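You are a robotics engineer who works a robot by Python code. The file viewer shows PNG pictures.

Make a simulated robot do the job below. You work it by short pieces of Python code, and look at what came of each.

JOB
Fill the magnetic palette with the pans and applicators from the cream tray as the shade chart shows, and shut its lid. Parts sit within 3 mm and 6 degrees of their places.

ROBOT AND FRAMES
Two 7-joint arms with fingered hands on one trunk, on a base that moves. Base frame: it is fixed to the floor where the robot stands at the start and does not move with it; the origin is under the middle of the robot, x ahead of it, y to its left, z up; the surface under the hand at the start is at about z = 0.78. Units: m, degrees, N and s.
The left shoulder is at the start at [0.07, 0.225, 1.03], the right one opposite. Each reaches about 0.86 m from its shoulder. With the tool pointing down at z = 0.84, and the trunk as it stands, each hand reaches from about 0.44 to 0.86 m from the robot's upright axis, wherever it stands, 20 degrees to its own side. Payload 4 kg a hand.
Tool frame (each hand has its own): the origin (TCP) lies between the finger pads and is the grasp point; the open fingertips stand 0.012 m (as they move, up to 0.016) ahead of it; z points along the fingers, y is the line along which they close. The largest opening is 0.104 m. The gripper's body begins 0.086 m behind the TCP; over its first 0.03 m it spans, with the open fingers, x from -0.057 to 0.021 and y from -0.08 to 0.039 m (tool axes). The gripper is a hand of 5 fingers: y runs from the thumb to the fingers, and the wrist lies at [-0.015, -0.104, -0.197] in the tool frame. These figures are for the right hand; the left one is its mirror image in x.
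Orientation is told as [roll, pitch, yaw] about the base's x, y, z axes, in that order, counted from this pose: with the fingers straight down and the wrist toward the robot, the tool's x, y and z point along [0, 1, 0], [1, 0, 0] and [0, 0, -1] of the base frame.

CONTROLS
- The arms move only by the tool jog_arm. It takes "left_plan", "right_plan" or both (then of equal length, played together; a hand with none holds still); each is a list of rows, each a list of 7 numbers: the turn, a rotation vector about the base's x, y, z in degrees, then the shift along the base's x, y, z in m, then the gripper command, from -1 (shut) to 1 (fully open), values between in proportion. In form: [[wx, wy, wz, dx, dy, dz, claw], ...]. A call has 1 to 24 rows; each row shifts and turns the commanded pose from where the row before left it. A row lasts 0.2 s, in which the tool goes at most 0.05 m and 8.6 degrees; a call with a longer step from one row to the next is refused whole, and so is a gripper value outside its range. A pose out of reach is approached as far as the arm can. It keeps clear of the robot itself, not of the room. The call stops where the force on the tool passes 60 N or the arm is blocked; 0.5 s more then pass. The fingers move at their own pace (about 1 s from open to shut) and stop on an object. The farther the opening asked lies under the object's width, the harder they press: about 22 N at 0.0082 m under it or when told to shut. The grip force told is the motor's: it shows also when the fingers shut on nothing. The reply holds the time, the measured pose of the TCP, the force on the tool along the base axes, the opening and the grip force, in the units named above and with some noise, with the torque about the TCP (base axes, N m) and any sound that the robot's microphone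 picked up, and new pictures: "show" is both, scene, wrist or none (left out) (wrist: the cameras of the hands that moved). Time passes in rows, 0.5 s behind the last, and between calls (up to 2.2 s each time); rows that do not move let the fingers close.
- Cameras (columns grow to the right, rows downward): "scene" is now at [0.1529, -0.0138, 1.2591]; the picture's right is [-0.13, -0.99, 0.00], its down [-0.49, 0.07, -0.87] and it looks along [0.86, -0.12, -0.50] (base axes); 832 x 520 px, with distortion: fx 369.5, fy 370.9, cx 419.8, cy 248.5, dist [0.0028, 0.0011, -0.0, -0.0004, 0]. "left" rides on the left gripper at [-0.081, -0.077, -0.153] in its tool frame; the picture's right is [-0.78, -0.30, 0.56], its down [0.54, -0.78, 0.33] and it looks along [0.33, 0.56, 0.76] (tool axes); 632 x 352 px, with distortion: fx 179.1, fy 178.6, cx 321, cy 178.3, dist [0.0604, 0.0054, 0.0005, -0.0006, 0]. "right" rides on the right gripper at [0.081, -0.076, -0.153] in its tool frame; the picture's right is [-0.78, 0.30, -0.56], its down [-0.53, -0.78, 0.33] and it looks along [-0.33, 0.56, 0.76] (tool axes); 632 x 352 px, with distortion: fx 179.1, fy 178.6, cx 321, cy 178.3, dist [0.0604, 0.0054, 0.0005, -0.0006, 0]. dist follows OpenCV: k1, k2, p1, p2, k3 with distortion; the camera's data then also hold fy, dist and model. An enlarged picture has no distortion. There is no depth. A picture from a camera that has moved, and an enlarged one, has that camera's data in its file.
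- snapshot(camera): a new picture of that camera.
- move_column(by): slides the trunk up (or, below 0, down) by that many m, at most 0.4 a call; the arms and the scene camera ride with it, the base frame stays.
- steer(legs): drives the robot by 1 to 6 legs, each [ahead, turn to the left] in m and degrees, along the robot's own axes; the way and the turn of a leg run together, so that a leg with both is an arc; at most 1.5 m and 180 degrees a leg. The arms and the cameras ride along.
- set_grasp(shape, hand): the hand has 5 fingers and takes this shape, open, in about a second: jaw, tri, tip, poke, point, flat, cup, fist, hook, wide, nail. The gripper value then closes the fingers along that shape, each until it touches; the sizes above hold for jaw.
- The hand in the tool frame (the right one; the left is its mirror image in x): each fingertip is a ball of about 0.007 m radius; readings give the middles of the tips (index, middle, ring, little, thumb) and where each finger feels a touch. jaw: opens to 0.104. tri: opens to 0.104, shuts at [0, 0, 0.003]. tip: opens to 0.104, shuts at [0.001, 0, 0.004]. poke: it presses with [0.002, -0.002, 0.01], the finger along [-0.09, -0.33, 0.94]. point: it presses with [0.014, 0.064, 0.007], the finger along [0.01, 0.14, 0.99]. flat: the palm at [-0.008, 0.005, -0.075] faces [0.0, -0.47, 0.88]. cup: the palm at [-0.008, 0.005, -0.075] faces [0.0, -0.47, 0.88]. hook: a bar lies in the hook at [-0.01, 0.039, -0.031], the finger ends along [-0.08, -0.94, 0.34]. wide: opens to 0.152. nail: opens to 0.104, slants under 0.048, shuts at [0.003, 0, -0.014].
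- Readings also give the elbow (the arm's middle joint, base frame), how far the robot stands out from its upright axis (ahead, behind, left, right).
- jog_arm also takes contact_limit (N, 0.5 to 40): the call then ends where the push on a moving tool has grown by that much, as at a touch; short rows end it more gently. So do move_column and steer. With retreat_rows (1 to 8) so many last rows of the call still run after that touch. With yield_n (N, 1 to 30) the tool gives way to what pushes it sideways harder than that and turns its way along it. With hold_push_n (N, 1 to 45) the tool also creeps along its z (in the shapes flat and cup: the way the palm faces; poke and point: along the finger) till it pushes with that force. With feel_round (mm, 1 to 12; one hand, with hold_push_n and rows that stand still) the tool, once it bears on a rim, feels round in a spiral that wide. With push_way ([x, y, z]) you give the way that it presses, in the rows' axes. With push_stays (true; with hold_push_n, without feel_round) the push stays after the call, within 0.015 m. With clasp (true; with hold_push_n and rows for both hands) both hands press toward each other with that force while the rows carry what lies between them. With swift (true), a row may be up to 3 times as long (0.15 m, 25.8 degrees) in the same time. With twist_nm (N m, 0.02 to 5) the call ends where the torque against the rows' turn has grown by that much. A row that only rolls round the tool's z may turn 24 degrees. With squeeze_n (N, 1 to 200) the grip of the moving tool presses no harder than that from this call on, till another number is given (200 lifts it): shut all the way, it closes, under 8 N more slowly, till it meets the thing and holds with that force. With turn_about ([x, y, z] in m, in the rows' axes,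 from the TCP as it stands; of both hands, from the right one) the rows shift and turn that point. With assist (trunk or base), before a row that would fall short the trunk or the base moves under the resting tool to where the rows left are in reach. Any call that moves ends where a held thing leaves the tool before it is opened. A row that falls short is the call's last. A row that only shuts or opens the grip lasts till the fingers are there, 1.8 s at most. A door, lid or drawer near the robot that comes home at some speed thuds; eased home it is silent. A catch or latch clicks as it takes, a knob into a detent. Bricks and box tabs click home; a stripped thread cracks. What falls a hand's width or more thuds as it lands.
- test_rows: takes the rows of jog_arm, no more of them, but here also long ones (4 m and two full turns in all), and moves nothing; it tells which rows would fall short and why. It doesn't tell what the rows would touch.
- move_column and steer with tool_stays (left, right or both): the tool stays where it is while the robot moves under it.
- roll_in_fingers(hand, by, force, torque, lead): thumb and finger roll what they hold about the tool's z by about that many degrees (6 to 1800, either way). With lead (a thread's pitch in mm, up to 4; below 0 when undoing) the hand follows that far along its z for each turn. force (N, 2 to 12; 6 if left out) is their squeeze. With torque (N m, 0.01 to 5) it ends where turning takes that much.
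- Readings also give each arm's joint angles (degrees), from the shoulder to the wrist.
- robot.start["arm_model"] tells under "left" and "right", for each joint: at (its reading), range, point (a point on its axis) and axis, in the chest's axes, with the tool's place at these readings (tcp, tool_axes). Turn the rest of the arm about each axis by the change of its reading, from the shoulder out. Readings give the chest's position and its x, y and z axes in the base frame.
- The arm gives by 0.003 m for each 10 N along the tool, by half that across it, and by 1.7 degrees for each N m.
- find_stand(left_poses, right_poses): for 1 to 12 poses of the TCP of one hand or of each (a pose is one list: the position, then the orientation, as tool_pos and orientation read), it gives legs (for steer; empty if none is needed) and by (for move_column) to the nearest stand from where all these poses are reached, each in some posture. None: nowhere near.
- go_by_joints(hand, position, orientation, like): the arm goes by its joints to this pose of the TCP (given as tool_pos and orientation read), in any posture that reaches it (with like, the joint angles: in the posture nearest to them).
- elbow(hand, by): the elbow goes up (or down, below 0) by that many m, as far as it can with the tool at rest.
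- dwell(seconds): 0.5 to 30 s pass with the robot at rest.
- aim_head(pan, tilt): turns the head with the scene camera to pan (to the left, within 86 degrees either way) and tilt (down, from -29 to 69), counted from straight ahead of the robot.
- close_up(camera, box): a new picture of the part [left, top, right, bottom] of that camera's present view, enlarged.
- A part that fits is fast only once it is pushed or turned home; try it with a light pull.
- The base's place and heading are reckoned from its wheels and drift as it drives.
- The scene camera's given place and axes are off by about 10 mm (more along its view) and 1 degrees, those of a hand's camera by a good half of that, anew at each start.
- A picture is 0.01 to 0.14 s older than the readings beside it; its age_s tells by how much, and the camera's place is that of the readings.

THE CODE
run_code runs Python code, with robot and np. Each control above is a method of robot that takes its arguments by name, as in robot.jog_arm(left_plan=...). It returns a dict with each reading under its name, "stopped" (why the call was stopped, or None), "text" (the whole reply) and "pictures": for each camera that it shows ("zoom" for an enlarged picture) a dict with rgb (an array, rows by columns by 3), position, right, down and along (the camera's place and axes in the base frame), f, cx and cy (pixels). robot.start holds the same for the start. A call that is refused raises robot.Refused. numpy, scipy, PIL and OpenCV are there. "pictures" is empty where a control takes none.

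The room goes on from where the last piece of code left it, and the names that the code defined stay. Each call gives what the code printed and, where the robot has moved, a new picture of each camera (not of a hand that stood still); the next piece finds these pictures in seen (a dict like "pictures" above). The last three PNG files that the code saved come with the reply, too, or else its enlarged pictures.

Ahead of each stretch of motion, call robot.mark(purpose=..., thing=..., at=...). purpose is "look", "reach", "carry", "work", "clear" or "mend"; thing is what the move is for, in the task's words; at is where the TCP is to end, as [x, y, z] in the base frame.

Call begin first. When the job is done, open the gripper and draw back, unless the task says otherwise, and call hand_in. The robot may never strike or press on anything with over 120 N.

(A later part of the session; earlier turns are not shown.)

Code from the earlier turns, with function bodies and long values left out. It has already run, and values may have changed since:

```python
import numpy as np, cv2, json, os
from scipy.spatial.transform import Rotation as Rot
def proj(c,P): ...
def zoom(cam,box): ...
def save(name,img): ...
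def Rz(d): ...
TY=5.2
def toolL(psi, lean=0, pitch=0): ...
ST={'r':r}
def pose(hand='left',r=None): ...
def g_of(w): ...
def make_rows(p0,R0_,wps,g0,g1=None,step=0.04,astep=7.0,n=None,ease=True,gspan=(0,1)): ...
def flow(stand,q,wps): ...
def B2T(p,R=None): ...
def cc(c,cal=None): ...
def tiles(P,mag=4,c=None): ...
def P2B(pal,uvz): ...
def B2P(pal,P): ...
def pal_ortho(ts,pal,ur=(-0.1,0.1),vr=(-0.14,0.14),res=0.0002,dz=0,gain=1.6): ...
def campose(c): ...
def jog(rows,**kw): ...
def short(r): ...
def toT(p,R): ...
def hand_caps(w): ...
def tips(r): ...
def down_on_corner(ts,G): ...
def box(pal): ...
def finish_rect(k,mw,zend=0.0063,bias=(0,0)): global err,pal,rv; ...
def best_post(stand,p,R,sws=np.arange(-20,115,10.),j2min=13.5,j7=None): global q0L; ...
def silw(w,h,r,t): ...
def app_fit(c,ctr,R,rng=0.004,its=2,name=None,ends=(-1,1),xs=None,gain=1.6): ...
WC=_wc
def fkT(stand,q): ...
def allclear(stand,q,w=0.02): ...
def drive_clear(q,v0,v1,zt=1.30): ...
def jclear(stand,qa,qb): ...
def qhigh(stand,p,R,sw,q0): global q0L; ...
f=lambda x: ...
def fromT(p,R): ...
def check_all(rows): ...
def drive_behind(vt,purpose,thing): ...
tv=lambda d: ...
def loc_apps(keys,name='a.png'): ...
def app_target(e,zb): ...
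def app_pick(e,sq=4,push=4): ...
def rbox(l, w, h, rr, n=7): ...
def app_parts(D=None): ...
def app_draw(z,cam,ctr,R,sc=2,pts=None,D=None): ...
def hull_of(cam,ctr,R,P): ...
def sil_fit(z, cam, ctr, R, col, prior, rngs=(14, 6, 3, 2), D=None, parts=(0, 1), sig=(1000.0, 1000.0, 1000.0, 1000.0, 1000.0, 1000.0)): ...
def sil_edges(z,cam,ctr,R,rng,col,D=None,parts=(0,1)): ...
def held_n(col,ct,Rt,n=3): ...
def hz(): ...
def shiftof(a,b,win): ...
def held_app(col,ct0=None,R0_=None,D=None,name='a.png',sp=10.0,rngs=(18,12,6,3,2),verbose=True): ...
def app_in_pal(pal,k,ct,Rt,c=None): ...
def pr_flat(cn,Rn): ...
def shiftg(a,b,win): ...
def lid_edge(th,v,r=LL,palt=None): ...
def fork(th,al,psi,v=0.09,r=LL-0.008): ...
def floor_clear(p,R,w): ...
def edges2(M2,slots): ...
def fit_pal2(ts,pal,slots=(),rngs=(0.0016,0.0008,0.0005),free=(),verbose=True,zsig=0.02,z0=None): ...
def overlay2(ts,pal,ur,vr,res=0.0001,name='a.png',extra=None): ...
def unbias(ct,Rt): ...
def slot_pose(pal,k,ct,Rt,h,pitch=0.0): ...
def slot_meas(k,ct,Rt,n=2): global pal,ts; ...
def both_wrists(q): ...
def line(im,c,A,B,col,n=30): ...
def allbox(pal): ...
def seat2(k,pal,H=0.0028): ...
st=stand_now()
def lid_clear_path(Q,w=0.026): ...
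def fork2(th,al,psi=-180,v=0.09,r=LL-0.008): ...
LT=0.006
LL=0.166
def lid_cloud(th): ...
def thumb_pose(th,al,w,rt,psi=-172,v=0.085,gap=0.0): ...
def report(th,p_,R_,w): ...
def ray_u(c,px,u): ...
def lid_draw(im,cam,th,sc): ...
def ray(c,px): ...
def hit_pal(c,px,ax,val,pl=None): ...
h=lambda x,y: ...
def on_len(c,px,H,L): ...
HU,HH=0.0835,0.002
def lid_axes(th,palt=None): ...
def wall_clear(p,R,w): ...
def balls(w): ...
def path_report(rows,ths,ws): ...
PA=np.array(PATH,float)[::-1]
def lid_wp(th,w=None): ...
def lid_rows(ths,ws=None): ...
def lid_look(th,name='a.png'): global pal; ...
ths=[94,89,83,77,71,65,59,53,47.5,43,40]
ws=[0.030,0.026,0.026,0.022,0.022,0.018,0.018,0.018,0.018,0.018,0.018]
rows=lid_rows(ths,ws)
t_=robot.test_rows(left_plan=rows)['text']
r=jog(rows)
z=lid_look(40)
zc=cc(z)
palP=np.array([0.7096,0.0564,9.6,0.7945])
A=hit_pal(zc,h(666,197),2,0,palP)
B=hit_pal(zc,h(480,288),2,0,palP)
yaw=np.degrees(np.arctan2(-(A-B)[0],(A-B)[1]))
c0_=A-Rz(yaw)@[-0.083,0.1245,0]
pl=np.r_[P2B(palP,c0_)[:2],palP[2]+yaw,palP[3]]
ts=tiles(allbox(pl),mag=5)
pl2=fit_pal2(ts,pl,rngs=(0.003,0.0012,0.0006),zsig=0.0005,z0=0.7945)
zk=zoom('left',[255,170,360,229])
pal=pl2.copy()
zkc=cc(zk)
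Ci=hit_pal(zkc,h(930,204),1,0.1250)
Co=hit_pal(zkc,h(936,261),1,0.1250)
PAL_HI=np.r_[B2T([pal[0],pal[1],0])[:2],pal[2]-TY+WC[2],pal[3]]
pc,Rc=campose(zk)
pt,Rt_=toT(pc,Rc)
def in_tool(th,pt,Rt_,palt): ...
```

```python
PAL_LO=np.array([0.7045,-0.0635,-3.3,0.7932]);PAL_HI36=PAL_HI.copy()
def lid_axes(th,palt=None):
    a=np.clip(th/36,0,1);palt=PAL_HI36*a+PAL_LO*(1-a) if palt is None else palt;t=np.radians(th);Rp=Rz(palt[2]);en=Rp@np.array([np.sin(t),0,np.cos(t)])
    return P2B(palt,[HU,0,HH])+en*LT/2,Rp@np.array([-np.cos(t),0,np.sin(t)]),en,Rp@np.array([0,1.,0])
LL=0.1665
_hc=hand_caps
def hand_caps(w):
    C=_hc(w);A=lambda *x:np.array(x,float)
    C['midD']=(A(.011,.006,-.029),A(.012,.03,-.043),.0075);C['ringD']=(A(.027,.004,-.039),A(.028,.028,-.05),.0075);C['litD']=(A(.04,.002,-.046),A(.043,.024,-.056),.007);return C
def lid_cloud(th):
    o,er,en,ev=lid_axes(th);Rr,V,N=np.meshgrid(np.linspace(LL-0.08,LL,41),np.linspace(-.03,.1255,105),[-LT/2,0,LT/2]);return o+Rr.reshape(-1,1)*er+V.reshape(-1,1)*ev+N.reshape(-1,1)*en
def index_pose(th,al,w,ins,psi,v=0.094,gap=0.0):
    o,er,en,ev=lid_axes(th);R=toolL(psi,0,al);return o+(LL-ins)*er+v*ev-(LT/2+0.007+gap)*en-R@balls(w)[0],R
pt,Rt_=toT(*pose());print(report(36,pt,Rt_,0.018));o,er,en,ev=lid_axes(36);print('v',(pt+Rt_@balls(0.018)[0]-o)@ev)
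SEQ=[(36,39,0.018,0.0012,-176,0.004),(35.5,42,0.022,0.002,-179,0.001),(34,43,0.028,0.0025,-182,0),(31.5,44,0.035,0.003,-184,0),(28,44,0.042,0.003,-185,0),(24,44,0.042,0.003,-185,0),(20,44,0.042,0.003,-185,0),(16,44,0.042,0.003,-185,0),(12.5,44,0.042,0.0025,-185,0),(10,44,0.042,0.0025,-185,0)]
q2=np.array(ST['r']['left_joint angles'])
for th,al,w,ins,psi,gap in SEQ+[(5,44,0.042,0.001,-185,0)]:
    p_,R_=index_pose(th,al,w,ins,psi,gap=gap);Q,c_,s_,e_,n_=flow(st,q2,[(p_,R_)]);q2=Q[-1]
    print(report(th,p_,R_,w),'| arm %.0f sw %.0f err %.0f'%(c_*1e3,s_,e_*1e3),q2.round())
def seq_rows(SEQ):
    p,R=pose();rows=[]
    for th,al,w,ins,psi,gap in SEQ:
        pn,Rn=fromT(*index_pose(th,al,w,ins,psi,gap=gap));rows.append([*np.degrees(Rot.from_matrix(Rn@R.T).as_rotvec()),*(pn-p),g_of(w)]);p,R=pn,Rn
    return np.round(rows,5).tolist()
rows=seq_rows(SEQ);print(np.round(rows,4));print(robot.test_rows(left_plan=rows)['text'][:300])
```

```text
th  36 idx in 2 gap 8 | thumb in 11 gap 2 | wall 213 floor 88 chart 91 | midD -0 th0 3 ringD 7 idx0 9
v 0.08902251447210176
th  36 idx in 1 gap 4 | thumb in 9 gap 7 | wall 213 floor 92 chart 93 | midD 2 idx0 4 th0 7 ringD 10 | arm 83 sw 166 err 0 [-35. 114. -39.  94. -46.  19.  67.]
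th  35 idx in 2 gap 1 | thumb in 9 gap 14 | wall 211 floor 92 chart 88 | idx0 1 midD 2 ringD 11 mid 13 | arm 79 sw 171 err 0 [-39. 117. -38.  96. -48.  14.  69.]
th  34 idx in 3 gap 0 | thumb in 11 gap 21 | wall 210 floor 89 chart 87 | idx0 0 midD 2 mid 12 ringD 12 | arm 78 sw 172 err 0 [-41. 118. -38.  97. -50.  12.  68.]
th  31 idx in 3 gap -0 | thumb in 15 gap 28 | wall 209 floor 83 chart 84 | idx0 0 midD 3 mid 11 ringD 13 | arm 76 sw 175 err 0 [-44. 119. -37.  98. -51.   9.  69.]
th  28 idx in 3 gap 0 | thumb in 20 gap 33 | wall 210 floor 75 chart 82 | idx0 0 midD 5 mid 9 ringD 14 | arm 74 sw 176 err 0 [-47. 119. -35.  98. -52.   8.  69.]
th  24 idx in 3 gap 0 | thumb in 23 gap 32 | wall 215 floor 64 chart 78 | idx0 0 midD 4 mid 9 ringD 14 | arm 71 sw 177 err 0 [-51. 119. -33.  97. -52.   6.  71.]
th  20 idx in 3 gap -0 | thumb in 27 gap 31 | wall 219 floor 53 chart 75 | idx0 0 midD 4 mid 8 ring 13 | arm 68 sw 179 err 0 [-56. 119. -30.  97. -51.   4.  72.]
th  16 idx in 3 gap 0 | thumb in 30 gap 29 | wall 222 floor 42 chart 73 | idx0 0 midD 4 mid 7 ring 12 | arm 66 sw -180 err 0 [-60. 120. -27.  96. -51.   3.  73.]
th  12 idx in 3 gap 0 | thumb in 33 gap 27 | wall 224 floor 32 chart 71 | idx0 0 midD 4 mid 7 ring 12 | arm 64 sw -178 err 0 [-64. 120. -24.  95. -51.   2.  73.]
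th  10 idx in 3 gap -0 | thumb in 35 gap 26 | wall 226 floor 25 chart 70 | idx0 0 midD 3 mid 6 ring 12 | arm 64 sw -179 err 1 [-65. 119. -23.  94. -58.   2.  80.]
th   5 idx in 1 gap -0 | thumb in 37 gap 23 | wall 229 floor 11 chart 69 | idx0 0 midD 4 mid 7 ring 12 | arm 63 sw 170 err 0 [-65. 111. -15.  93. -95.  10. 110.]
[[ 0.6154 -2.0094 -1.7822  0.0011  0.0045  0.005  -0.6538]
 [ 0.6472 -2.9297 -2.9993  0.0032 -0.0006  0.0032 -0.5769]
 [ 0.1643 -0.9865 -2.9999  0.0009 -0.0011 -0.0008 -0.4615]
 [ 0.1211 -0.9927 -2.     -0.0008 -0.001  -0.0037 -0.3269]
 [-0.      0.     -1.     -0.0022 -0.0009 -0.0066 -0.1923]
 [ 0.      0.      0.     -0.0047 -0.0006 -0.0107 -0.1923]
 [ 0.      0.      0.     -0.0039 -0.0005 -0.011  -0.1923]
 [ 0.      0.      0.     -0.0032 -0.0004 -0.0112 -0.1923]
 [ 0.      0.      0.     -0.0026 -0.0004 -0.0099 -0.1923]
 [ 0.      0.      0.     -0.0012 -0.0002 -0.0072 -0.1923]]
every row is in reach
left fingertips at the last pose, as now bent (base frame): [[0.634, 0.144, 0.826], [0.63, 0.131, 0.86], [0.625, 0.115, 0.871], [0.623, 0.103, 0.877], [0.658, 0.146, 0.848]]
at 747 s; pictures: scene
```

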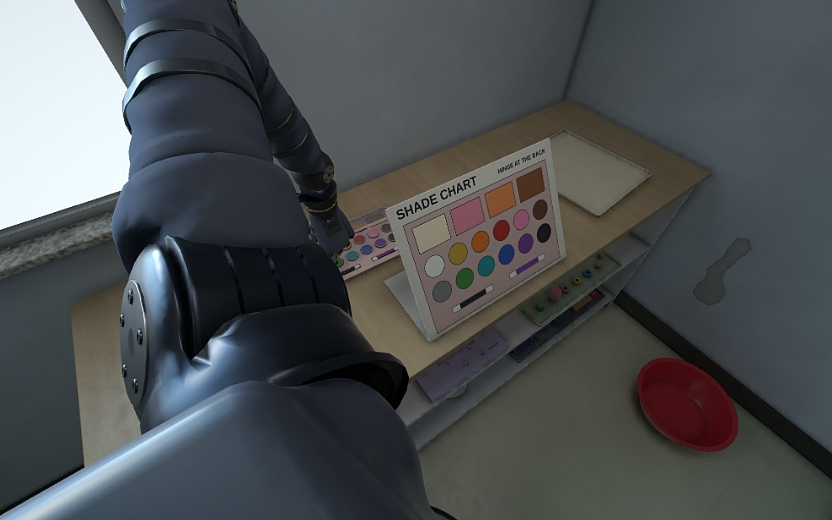

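```python
def index_pose(th,al,w,ins,psi,v=0.090,gap=0.0):
    o,er,en,ev=lid_axes(th);R=toolL(psi,0,al);return o+(LL-ins)*er+v*ev-(LT/2+0.007+gap)*en-R@balls(w)[0],R
rows=seq_rows(SEQ[:5]+[(25,44,0.042,0.003,-185,0),(23.5,44,0.042,0.003,-185,0)])
robot.mark(purpose='work',thing='lid of the palette',at=fromT(*index_pose(5,44,0.042,0.001,-185))[0].tolist())
r=jog(rows);short(r);tips(r);print(r['left_fingertips'])
z=lid_look(23.5)
zk=zoom('left',[255,160,360,219]);save('b.png',cv2.resize(np.clip(zk['rgb']*1.8,0,255).astype(np.uint8),None,fx=2,fy=2))
print(report(23.5,*toT(*pose()),r['left_width']))
```

```text
t 748.5 stop: None p [0.6664, 0.1407, 0.8629] [0.0, 43.9, -174.7] F [-0.3, 0.0, -0.2] w 0.0432 q [-51.7, 119.1, -32.0, 97.2, -51.1, 6.1, 70.8] 
  tips [-0.0006, 0.0279, -0.0143] [-0.0014, -0.0288, -0.0151] ff 0.0 touch None
[[-0.0006, 0.0279, -0.0143], [0.0093, -0.0045, -0.0457], [0.0257, -0.007, -0.054], [0.0356, -0.0083, -0.0611], [-0.0014, -0.0288, -0.0151]]
pal2 [0.7137 0.0574 6.6335 0.795 ] {np.str_('round'): 80, np.str_('rect'): 36} mad 0.050 {}
th  23 idx in 4 gap 2 | thumb in 25 gap 31 | wall 215 floor 61 chart 75 | idx0 2 midD 3 mid 7 ringD 12
at 748 s; pictures: scene, left, a.png, b.png
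```

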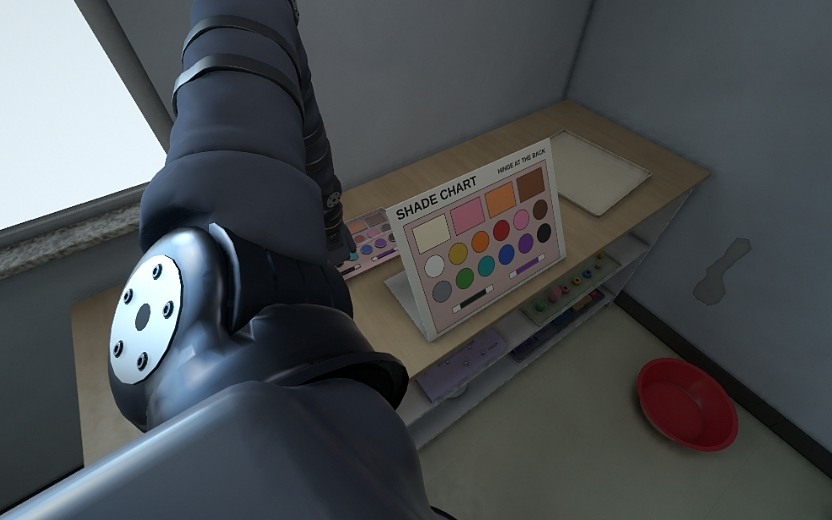

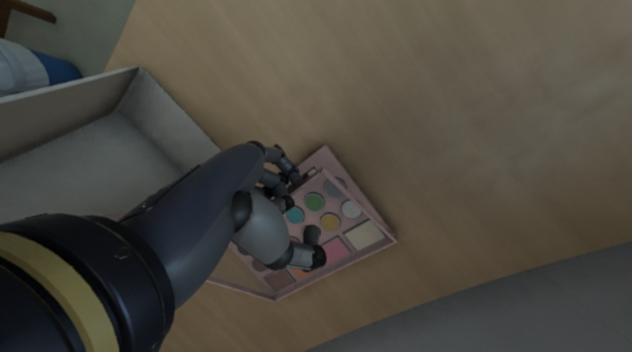

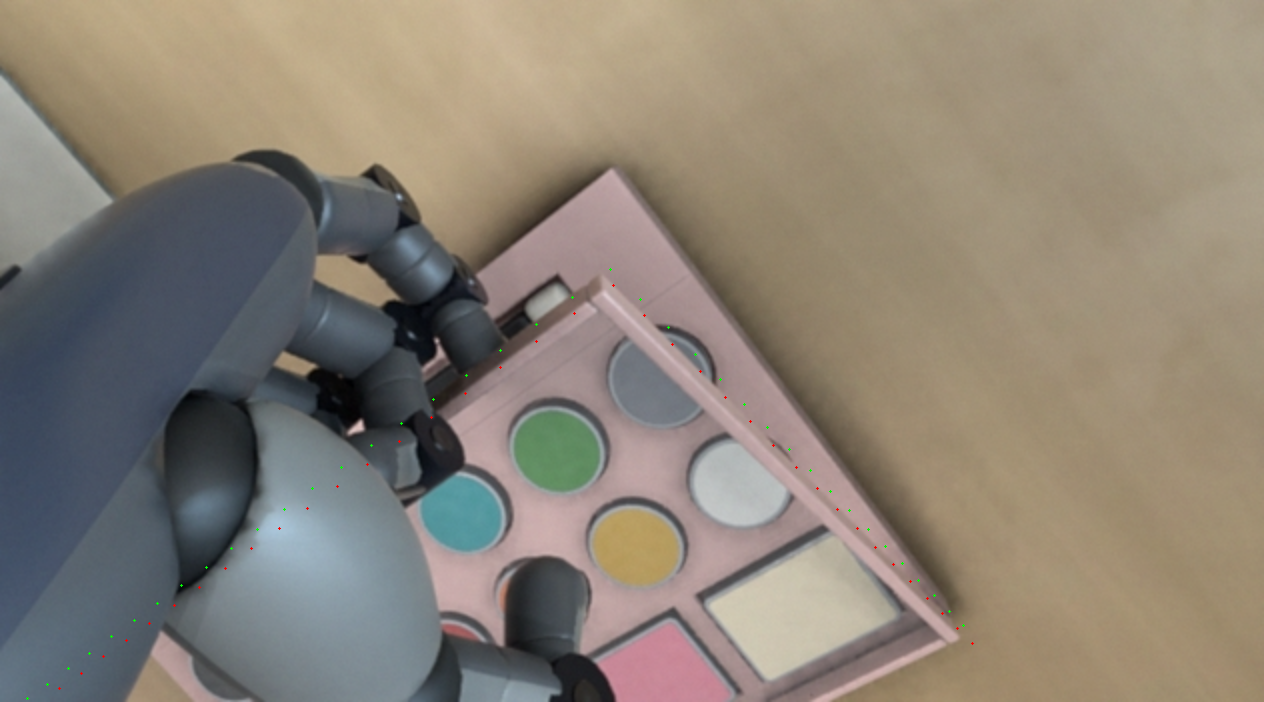

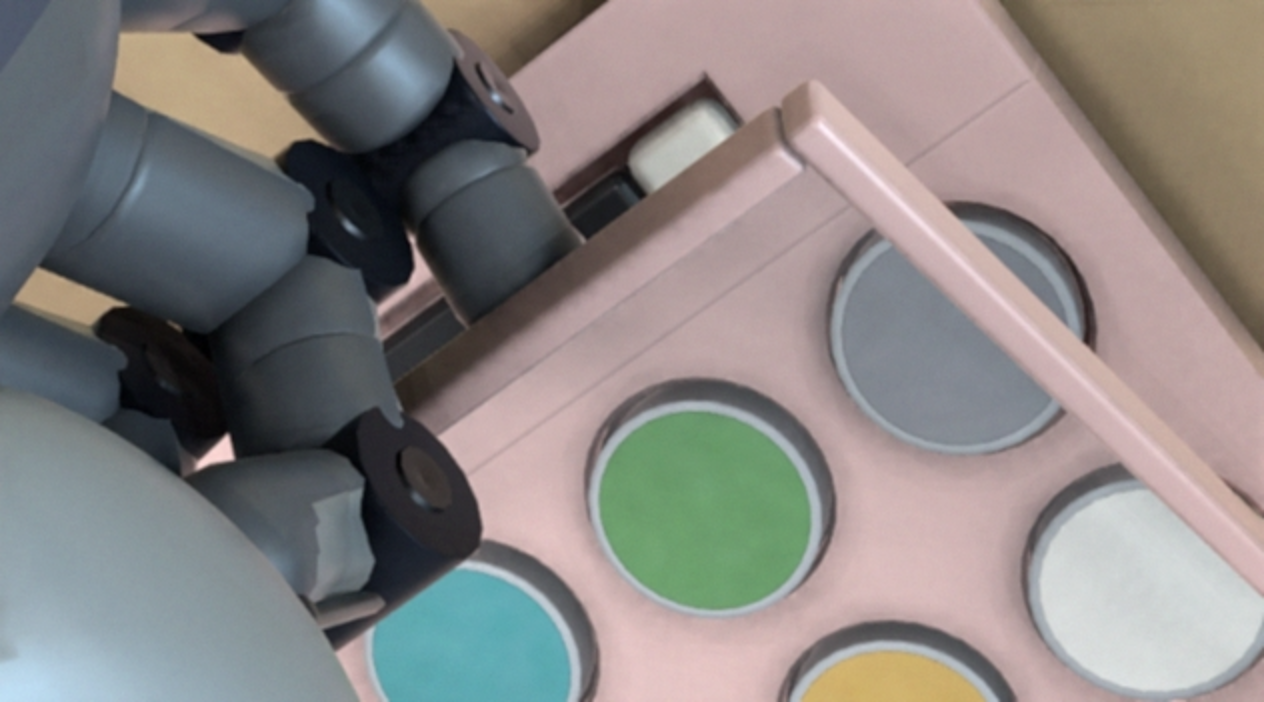

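```python
zkc=cc(zk);Ci=hit_pal(zkc,h(813,80),1,0.1250);print(Ci.round(4),np.hypot(Ci[0]-HU,Ci[2]-HH).round(4),np.degrees(np.arctan2(Ci[2]-HH,HU-Ci[0])).round(2))
pc,Rc=campose(zk);ft=np.array(ST['r']['left_fingertips']);print('index ball in palette',(B2P(pal,pc+Rc@ft[0])*1e3).round(1),'reading - camera pose',((pose()[0]-pc)*1e3).round(1))
X=on_len(zkc,h(813,80),(HU,HH),0.1665);print(X.round(4))
palE=np.r_[pal[:3],0.7936]
def ball_rows(B,w=0.042,pl=None):
    pl=palE if pl is None else pl;p,R=pose();b0=B2P(pl,p+R@np.array(ST['r']['left_fingertips'])[0]);rows=[]
    for u_,h_ in B:
        b=np.array([u_*1e-3,b0[1],h_*1e-3]);rows.append([0,0,0,*(Rz(pl[2])@(b-b0)),g_of(w)]);b0=b
    return np.round(rows,5).tolist()
B=[(-72.5,52),(-75.5,42),(-78,31),(-80,22),(-81,17)]
rows=ball_rows(B);print(np.round(rows,4));t_=robot.test_rows(left_plan=rows)['text'];print(t_[:60])
rows2=ball_rows(B+[(-83,11.5),(-85.5,8.5),(-88.5,6.5),(-91,4.5),(-97,4.5)]);t_=robot.test_rows(left_plan=rows2)['text'];print(t_[:400]);m,q=check_all(rows2)
```

```text
[-0.0677  0.125   0.0726] 0.1669 25.04
index ball in palette [-68.1  87.7  60.6] reading - camera pose [ 0.6  1.9 -1.8]
[-0.0676  0.1248  0.0718]
[[ 0.      0.      0.     -0.0052 -0.0006 -0.0083 -0.1923]
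 [ 0.      0.      0.     -0.003  -0.0004 -0.01   -0.1923]
 [ 0.      0.      0.     -0.0025 -0.0003 -0.011  -0.1923]
 [ 0.      0.      0.     -0.002  -0.0002 -0.009  -0.1923]
 [ 0.      0.      0.     -0.001  -0.0001 -0.005  -0.1923]]
every row is in reach
left fingertips at the last pose, as n
every row is in reach
left fingertips at the last pose, as now bent (base frame): [[0.607, 0.135, 0.799], [0.608, 0.125, 0.845], [0.606, 0.109, 0.853], [0.605, 0.097, 0.859], [0.647, 0.139, 0.84]]
  rows 10 arm/hand-chart/lid/height [ 59.  61. 115.  30.] sw 166 [ -65.  109.  -12.   95. -107.   14.  121.]
at 748 s; pictures: scene
```

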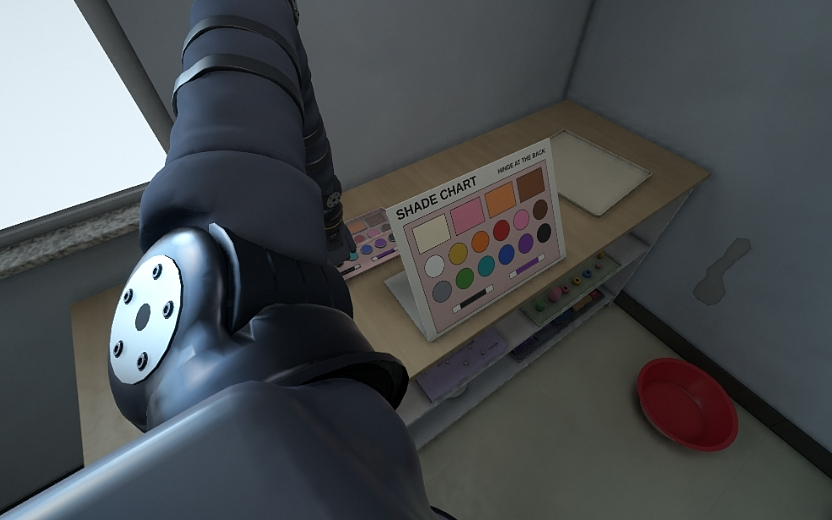

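```python
r=jog(rows);short(r);tips(r)
def lid_state(box_=(255,150,360,209),name='b.png'):
    global pal
    ts=tiles(allbox(pal),mag=5)
    try: pal=fit_pal2(ts,pal,rngs=(0.003,0.0012,0.0006),zsig=0.001,z0=0.7935)
    except Exception as ex: print(ex)
    zk=zoom('left',box_);im=cv2.resize(np.clip(zk['rgb']*1.7,0,255).astype(np.uint8),None,fx=2,fy=2)
    for th in (0,2,4,6,8,10):
        t=np.radians(th);q_=proj(cc(zk),P2B(pal,[[HU-LL*np.cos(t),0.125,HH+LL*np.sin(t)]]))[0];cv2.circle(im,(int(q_[0]*2+1),int(q_[1]*2+1)),2,(0,255,0),-1)
    save(name,im)
    pc,Rc=campose(zk);ft=np.array(ST['r']['left_fingertips']);print('index ball in palette',(B2P(pal,pc+Rc@ft[0])*1e3).round(1),'thumb',(B2P(pal,pc+Rc@ft[4])*1e3).round(1),'z',(pc+Rc@ft[0])[2].round(4));return zk
zk=lid_state()
```

```text
t 750.0 stop: None p [0.6523, 0.1374, 0.8209] [0.0, 43.9, -174.7] F [-0.1, -0.7, -0.8] w 0.0433 q [-66.1, 117.3, -19.9, 94.2, -88.4, 3.9, 109.4] 
  tips [-0.0014, 0.0289, -0.0137] [-0.0014, -0.0288, -0.0151] ff 0.1 touch None
pal2 [0.7139 0.058  6.5754 0.794 ] {np.str_('round'): 117, np.str_('rect'): 64} mad 0.055 {}
index ball in palette [-82.3  88.1  17.6] thumb [-41.7  87.2  58.7] z 0.8116
at 750 s; pictures: scene, left, b.png
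```

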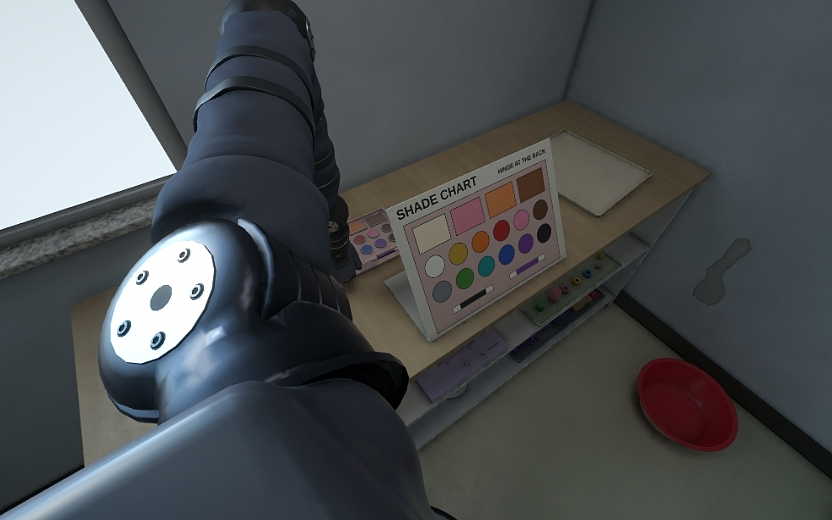

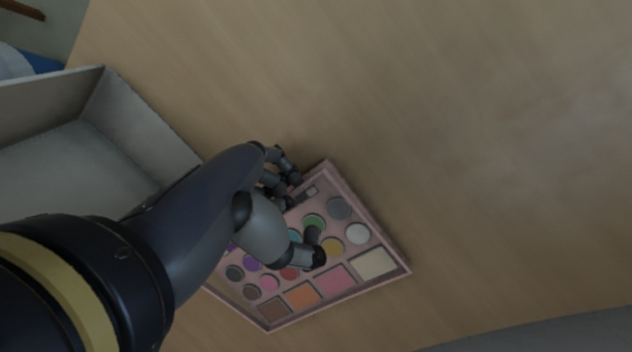

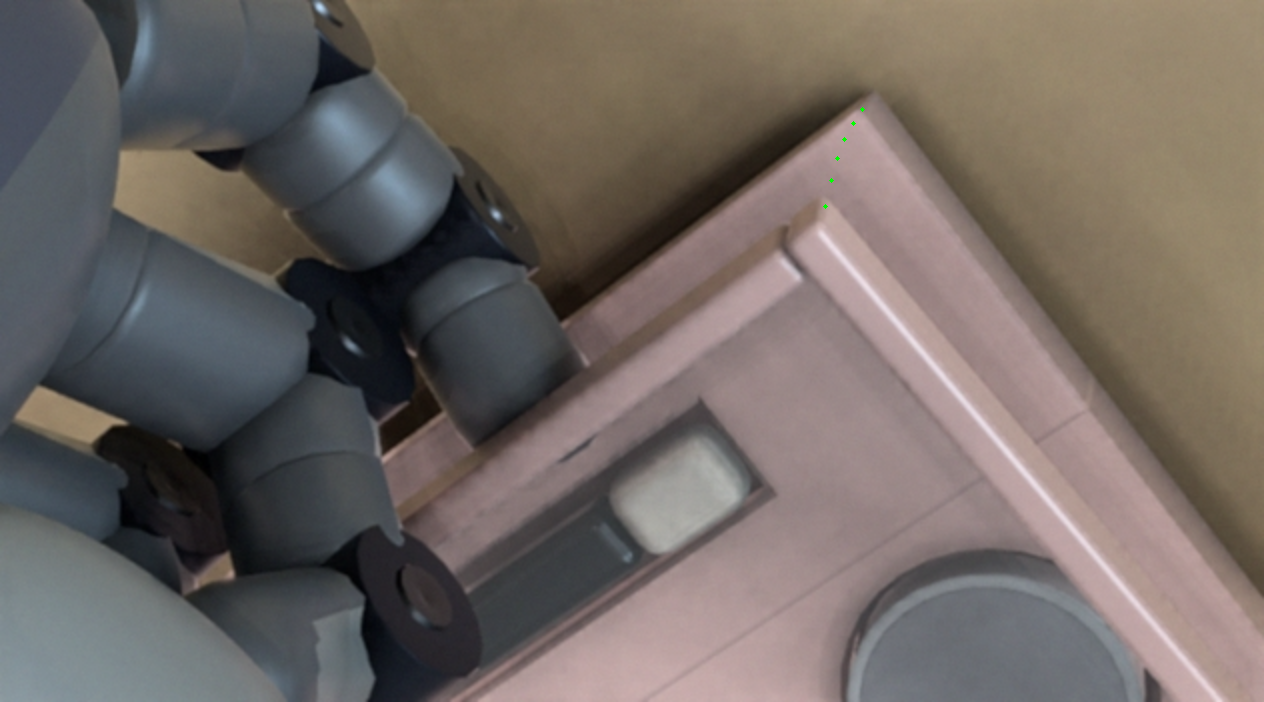

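```python
b0=np.array([-82.3,17.6]);rows=[]
for b in [(-83,13),(-85,9.5),(-87.5,7),(-90,5.5),(-93,4.5),(-97,4.5),(-100,5)]:
    d=(np.array(b)-b0)*1e-3;b0=np.array(b);rows.append([0,0,0,*(Rz(pal[2])@[d[0],0,d[1]]),g_of(0.042)])
t_=robot.test_rows(left_plan=rows)['text'];print(t_[:60])
r=jog(rows,contact_limit=2.5);short(r);tips(r);print([l for l in r['text'].split('\n') if 'sound' in l or 'micro' in l or 'heard' in l])
zk=lid_state()
```

```text
every row is in reach
left fingertips at the last pose, as n
  t 751.9 stop: None p [0.6349, 0.1367, 0.8086] [0.0, 43.9, -174.7] F [-0.1, 0.5, -0.8] w 0.0423 q [-62.1, 103.2, -9.5, 95.3, -107.2, 19.5, 115.5] ['heard: click']
  tips [-0.0011, 0.028, -0.0143] [-0.0014, -0.0288, -0.0151] ff 0.1 touch None
['heard: click']
pal2 [0.7132 0.0584 6.7881 0.7942] {np.str_('round'): 141, np.str_('rect'): 64} mad 0.055 {}
index ball in palette [-98.8  88.2   5.9] thumb [-58.4  87.6  45.9] z 0.8002
at 752 s; pictures: scene, left, b.png
```

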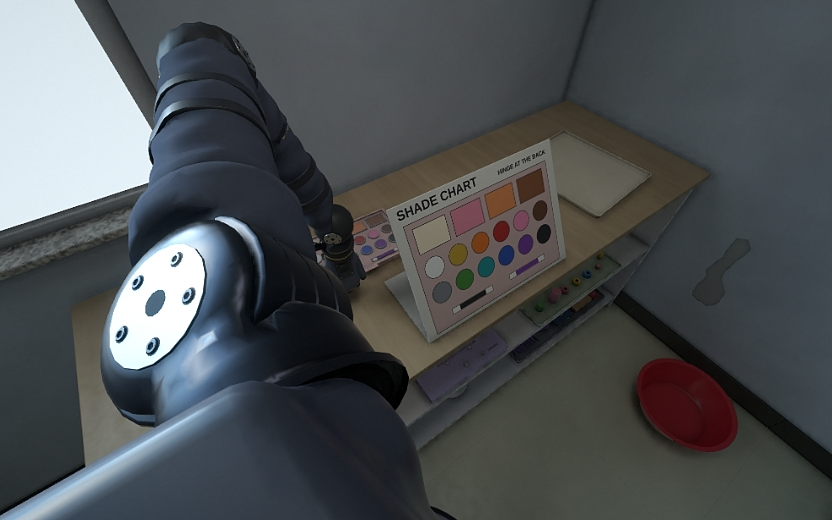

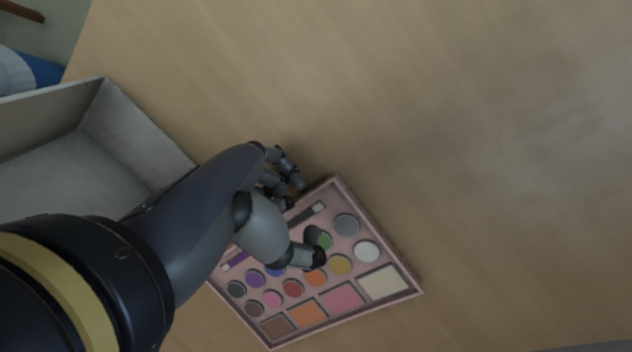

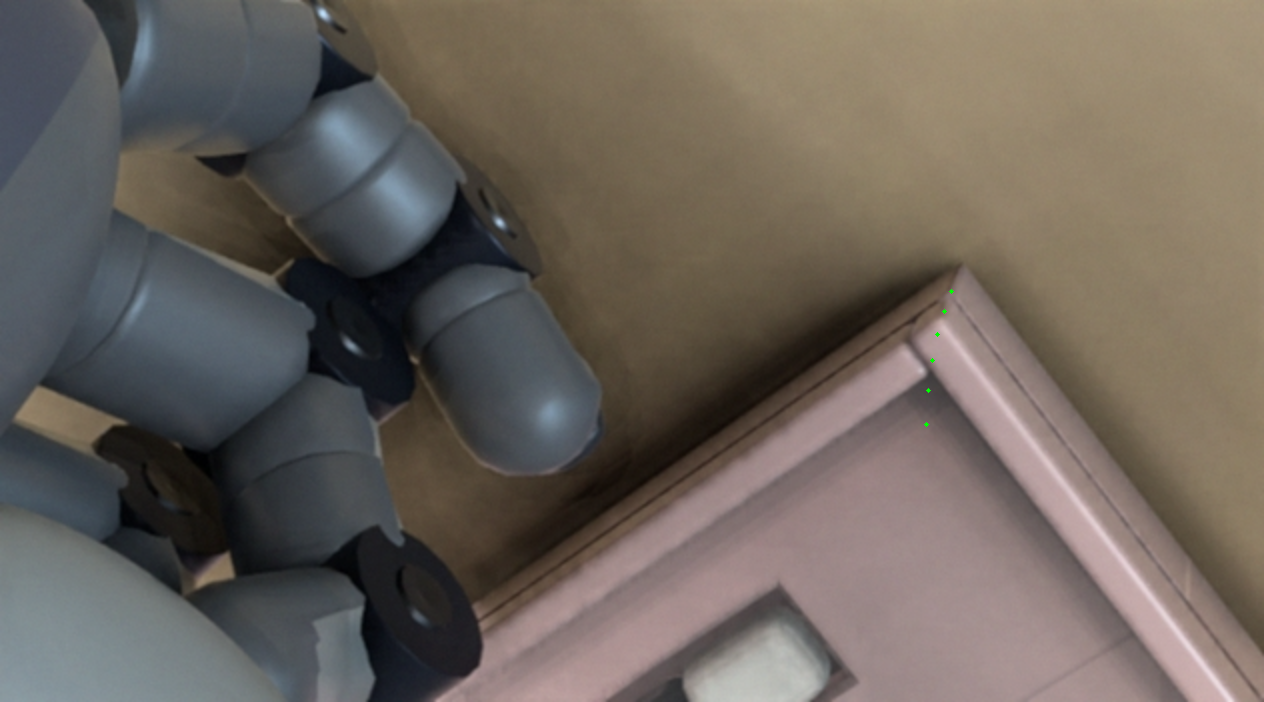

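```python
p,R=pose();pt,Rt_=toT(p,R);print(pt.round(3))
END=(np.array([0.61,0.20,0.96]),toolL(-170,0,22))
wps=[fromT(pt+[-0.004,0.008,0.04],Rt_),fromT(np.array([0.625,0.11,0.92]),toolL(-178,0,33)),fromT(*END)]
rows=make_rows(p,R,wps,g_of(0.042),1.0,step=0.035,gspan=(0.3,1))
m,q=check_all(rows);t_=robot.test_rows(left_plan=rows)['text'];print(t_[:300]);print(np.round(rows,3))
assert m[0]>0.04 and m[1]>0.04 and t_.startswith('every row')
robot.mark(purpose='clear',thing='lid of the palette',at=fromT(*END)[0].tolist())
r=jog(rows);short(r);tips(r)
s=robot.snapshot(camera='scene')['pictures']['scene']
z=zoom('scene',[290,195,430,300]);save('a.png',cv2.resize(np.clip(z['rgb']*1.5,0,255).astype(np.uint8),None,fx=1.5,fy=1.5))
ts=tiles(allbox(pal),mag=6);pal=fit_pal2(ts,pal,rngs=(0.003,0.0012,0.0006),zsig=0.001,z0=0.7935)
save('b.png',pal_ortho(ts,pal,(-0.105,0.1),(-0.14,0.145),res=0.00022))
```

```text
[0.64  0.028 0.809]
  rows 8 arm/hand-chart/lid/height [ 58.  61. 137.  49.] sw 159 [  29.  127. -101.  110.  -34.   35.   38.]
every row is in reach
left fingertips at the last pose, as now bent (base frame): [[0.547, 0.291, 0.962], [0.567, 0.287, 1.005], [0.572, 0.272, 1.014], [0.575, 0.262, 1.02], [0.596, 0.309, 0.985]]
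[[ 0.     0.     0.    -0.002  0.002  0.021 -0.192]
 [-0.199  1.314  0.809 -0.005  0.009  0.029 -0.192]
 [-0.586  3.86   2.376 -0.008  0.023  0.028 -0.065]
 [-0.586  3.86   2.376 -0.009  0.03   0.024  0.148]
 [-0.884  3.897  2.689 -0.01   0.029  0.019  0.361]
 [-1.122  3.925  2.957 -0.011  0.031  0.016  0.574]
 [-0.842  2.943  2.218 -0.009  0.025  0.01   0.787]
 [-0.449  1.57   1.183 -0.005  0.014  0.004  1.   ]]
  t 753.9 stop: None p [0.576, 0.2999, 0.9592] [0.3, 22.0, -160.0] F [-0.7, -0.6, 0.9] w 0.1031 q [26.6, 126.9, -99.8, 110.2, -31.2, 33.7, 35.5] 
  tips [0.0003, 0.0579, 0.0031] [-0.0005, -0.0598, 0.002] ff 0.0 touch None
pal2 [0.7153 0.0609 6.6103 0.7963] {np.str_('round'): 148, np.str_('rect'): 57} mad 0.065 {}
at 754 s; pictures: scene, left, a.png, b.png
```

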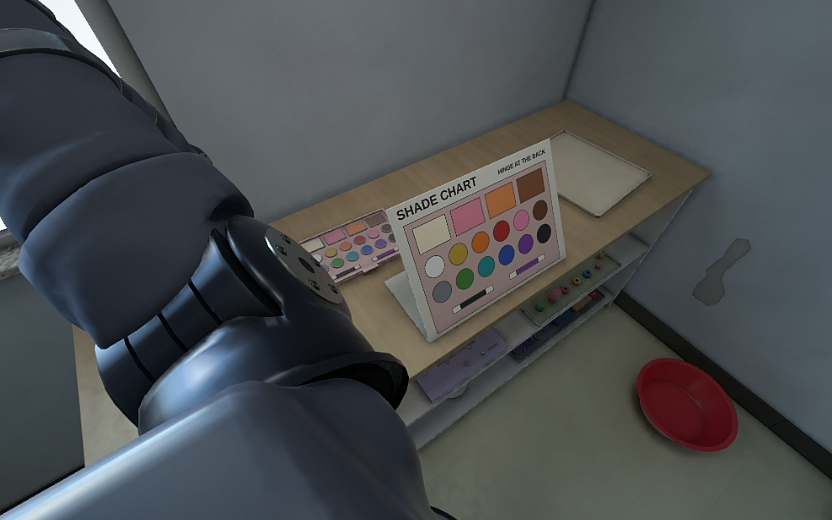

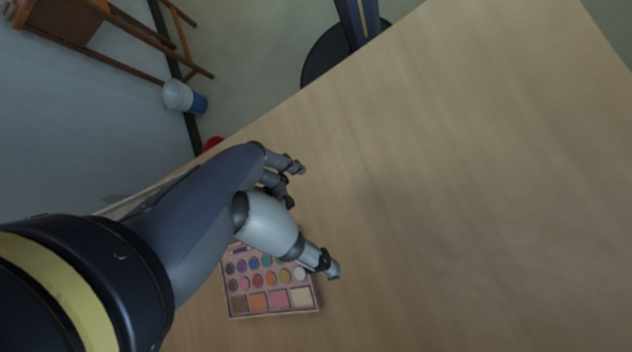

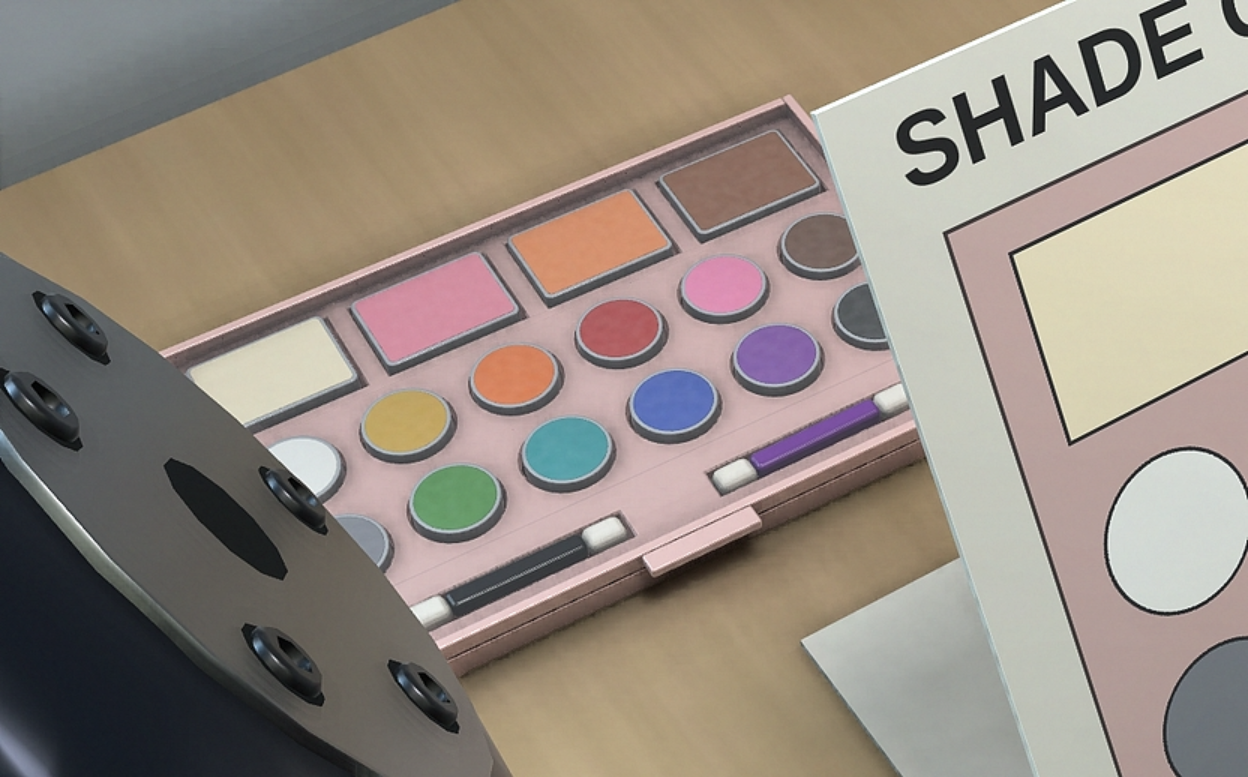

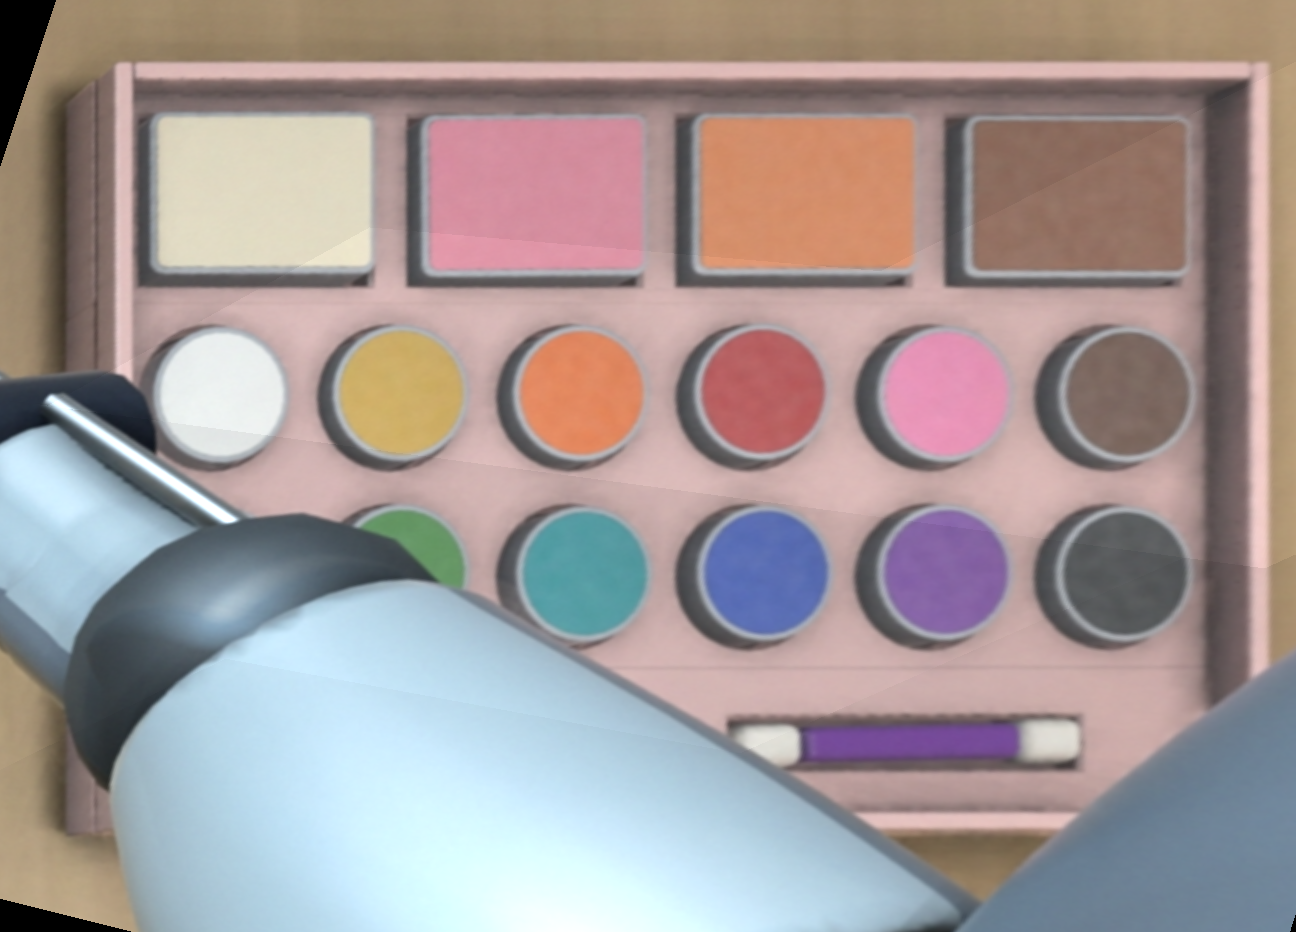

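Request:
hand_in()

```text
Handed in.
```

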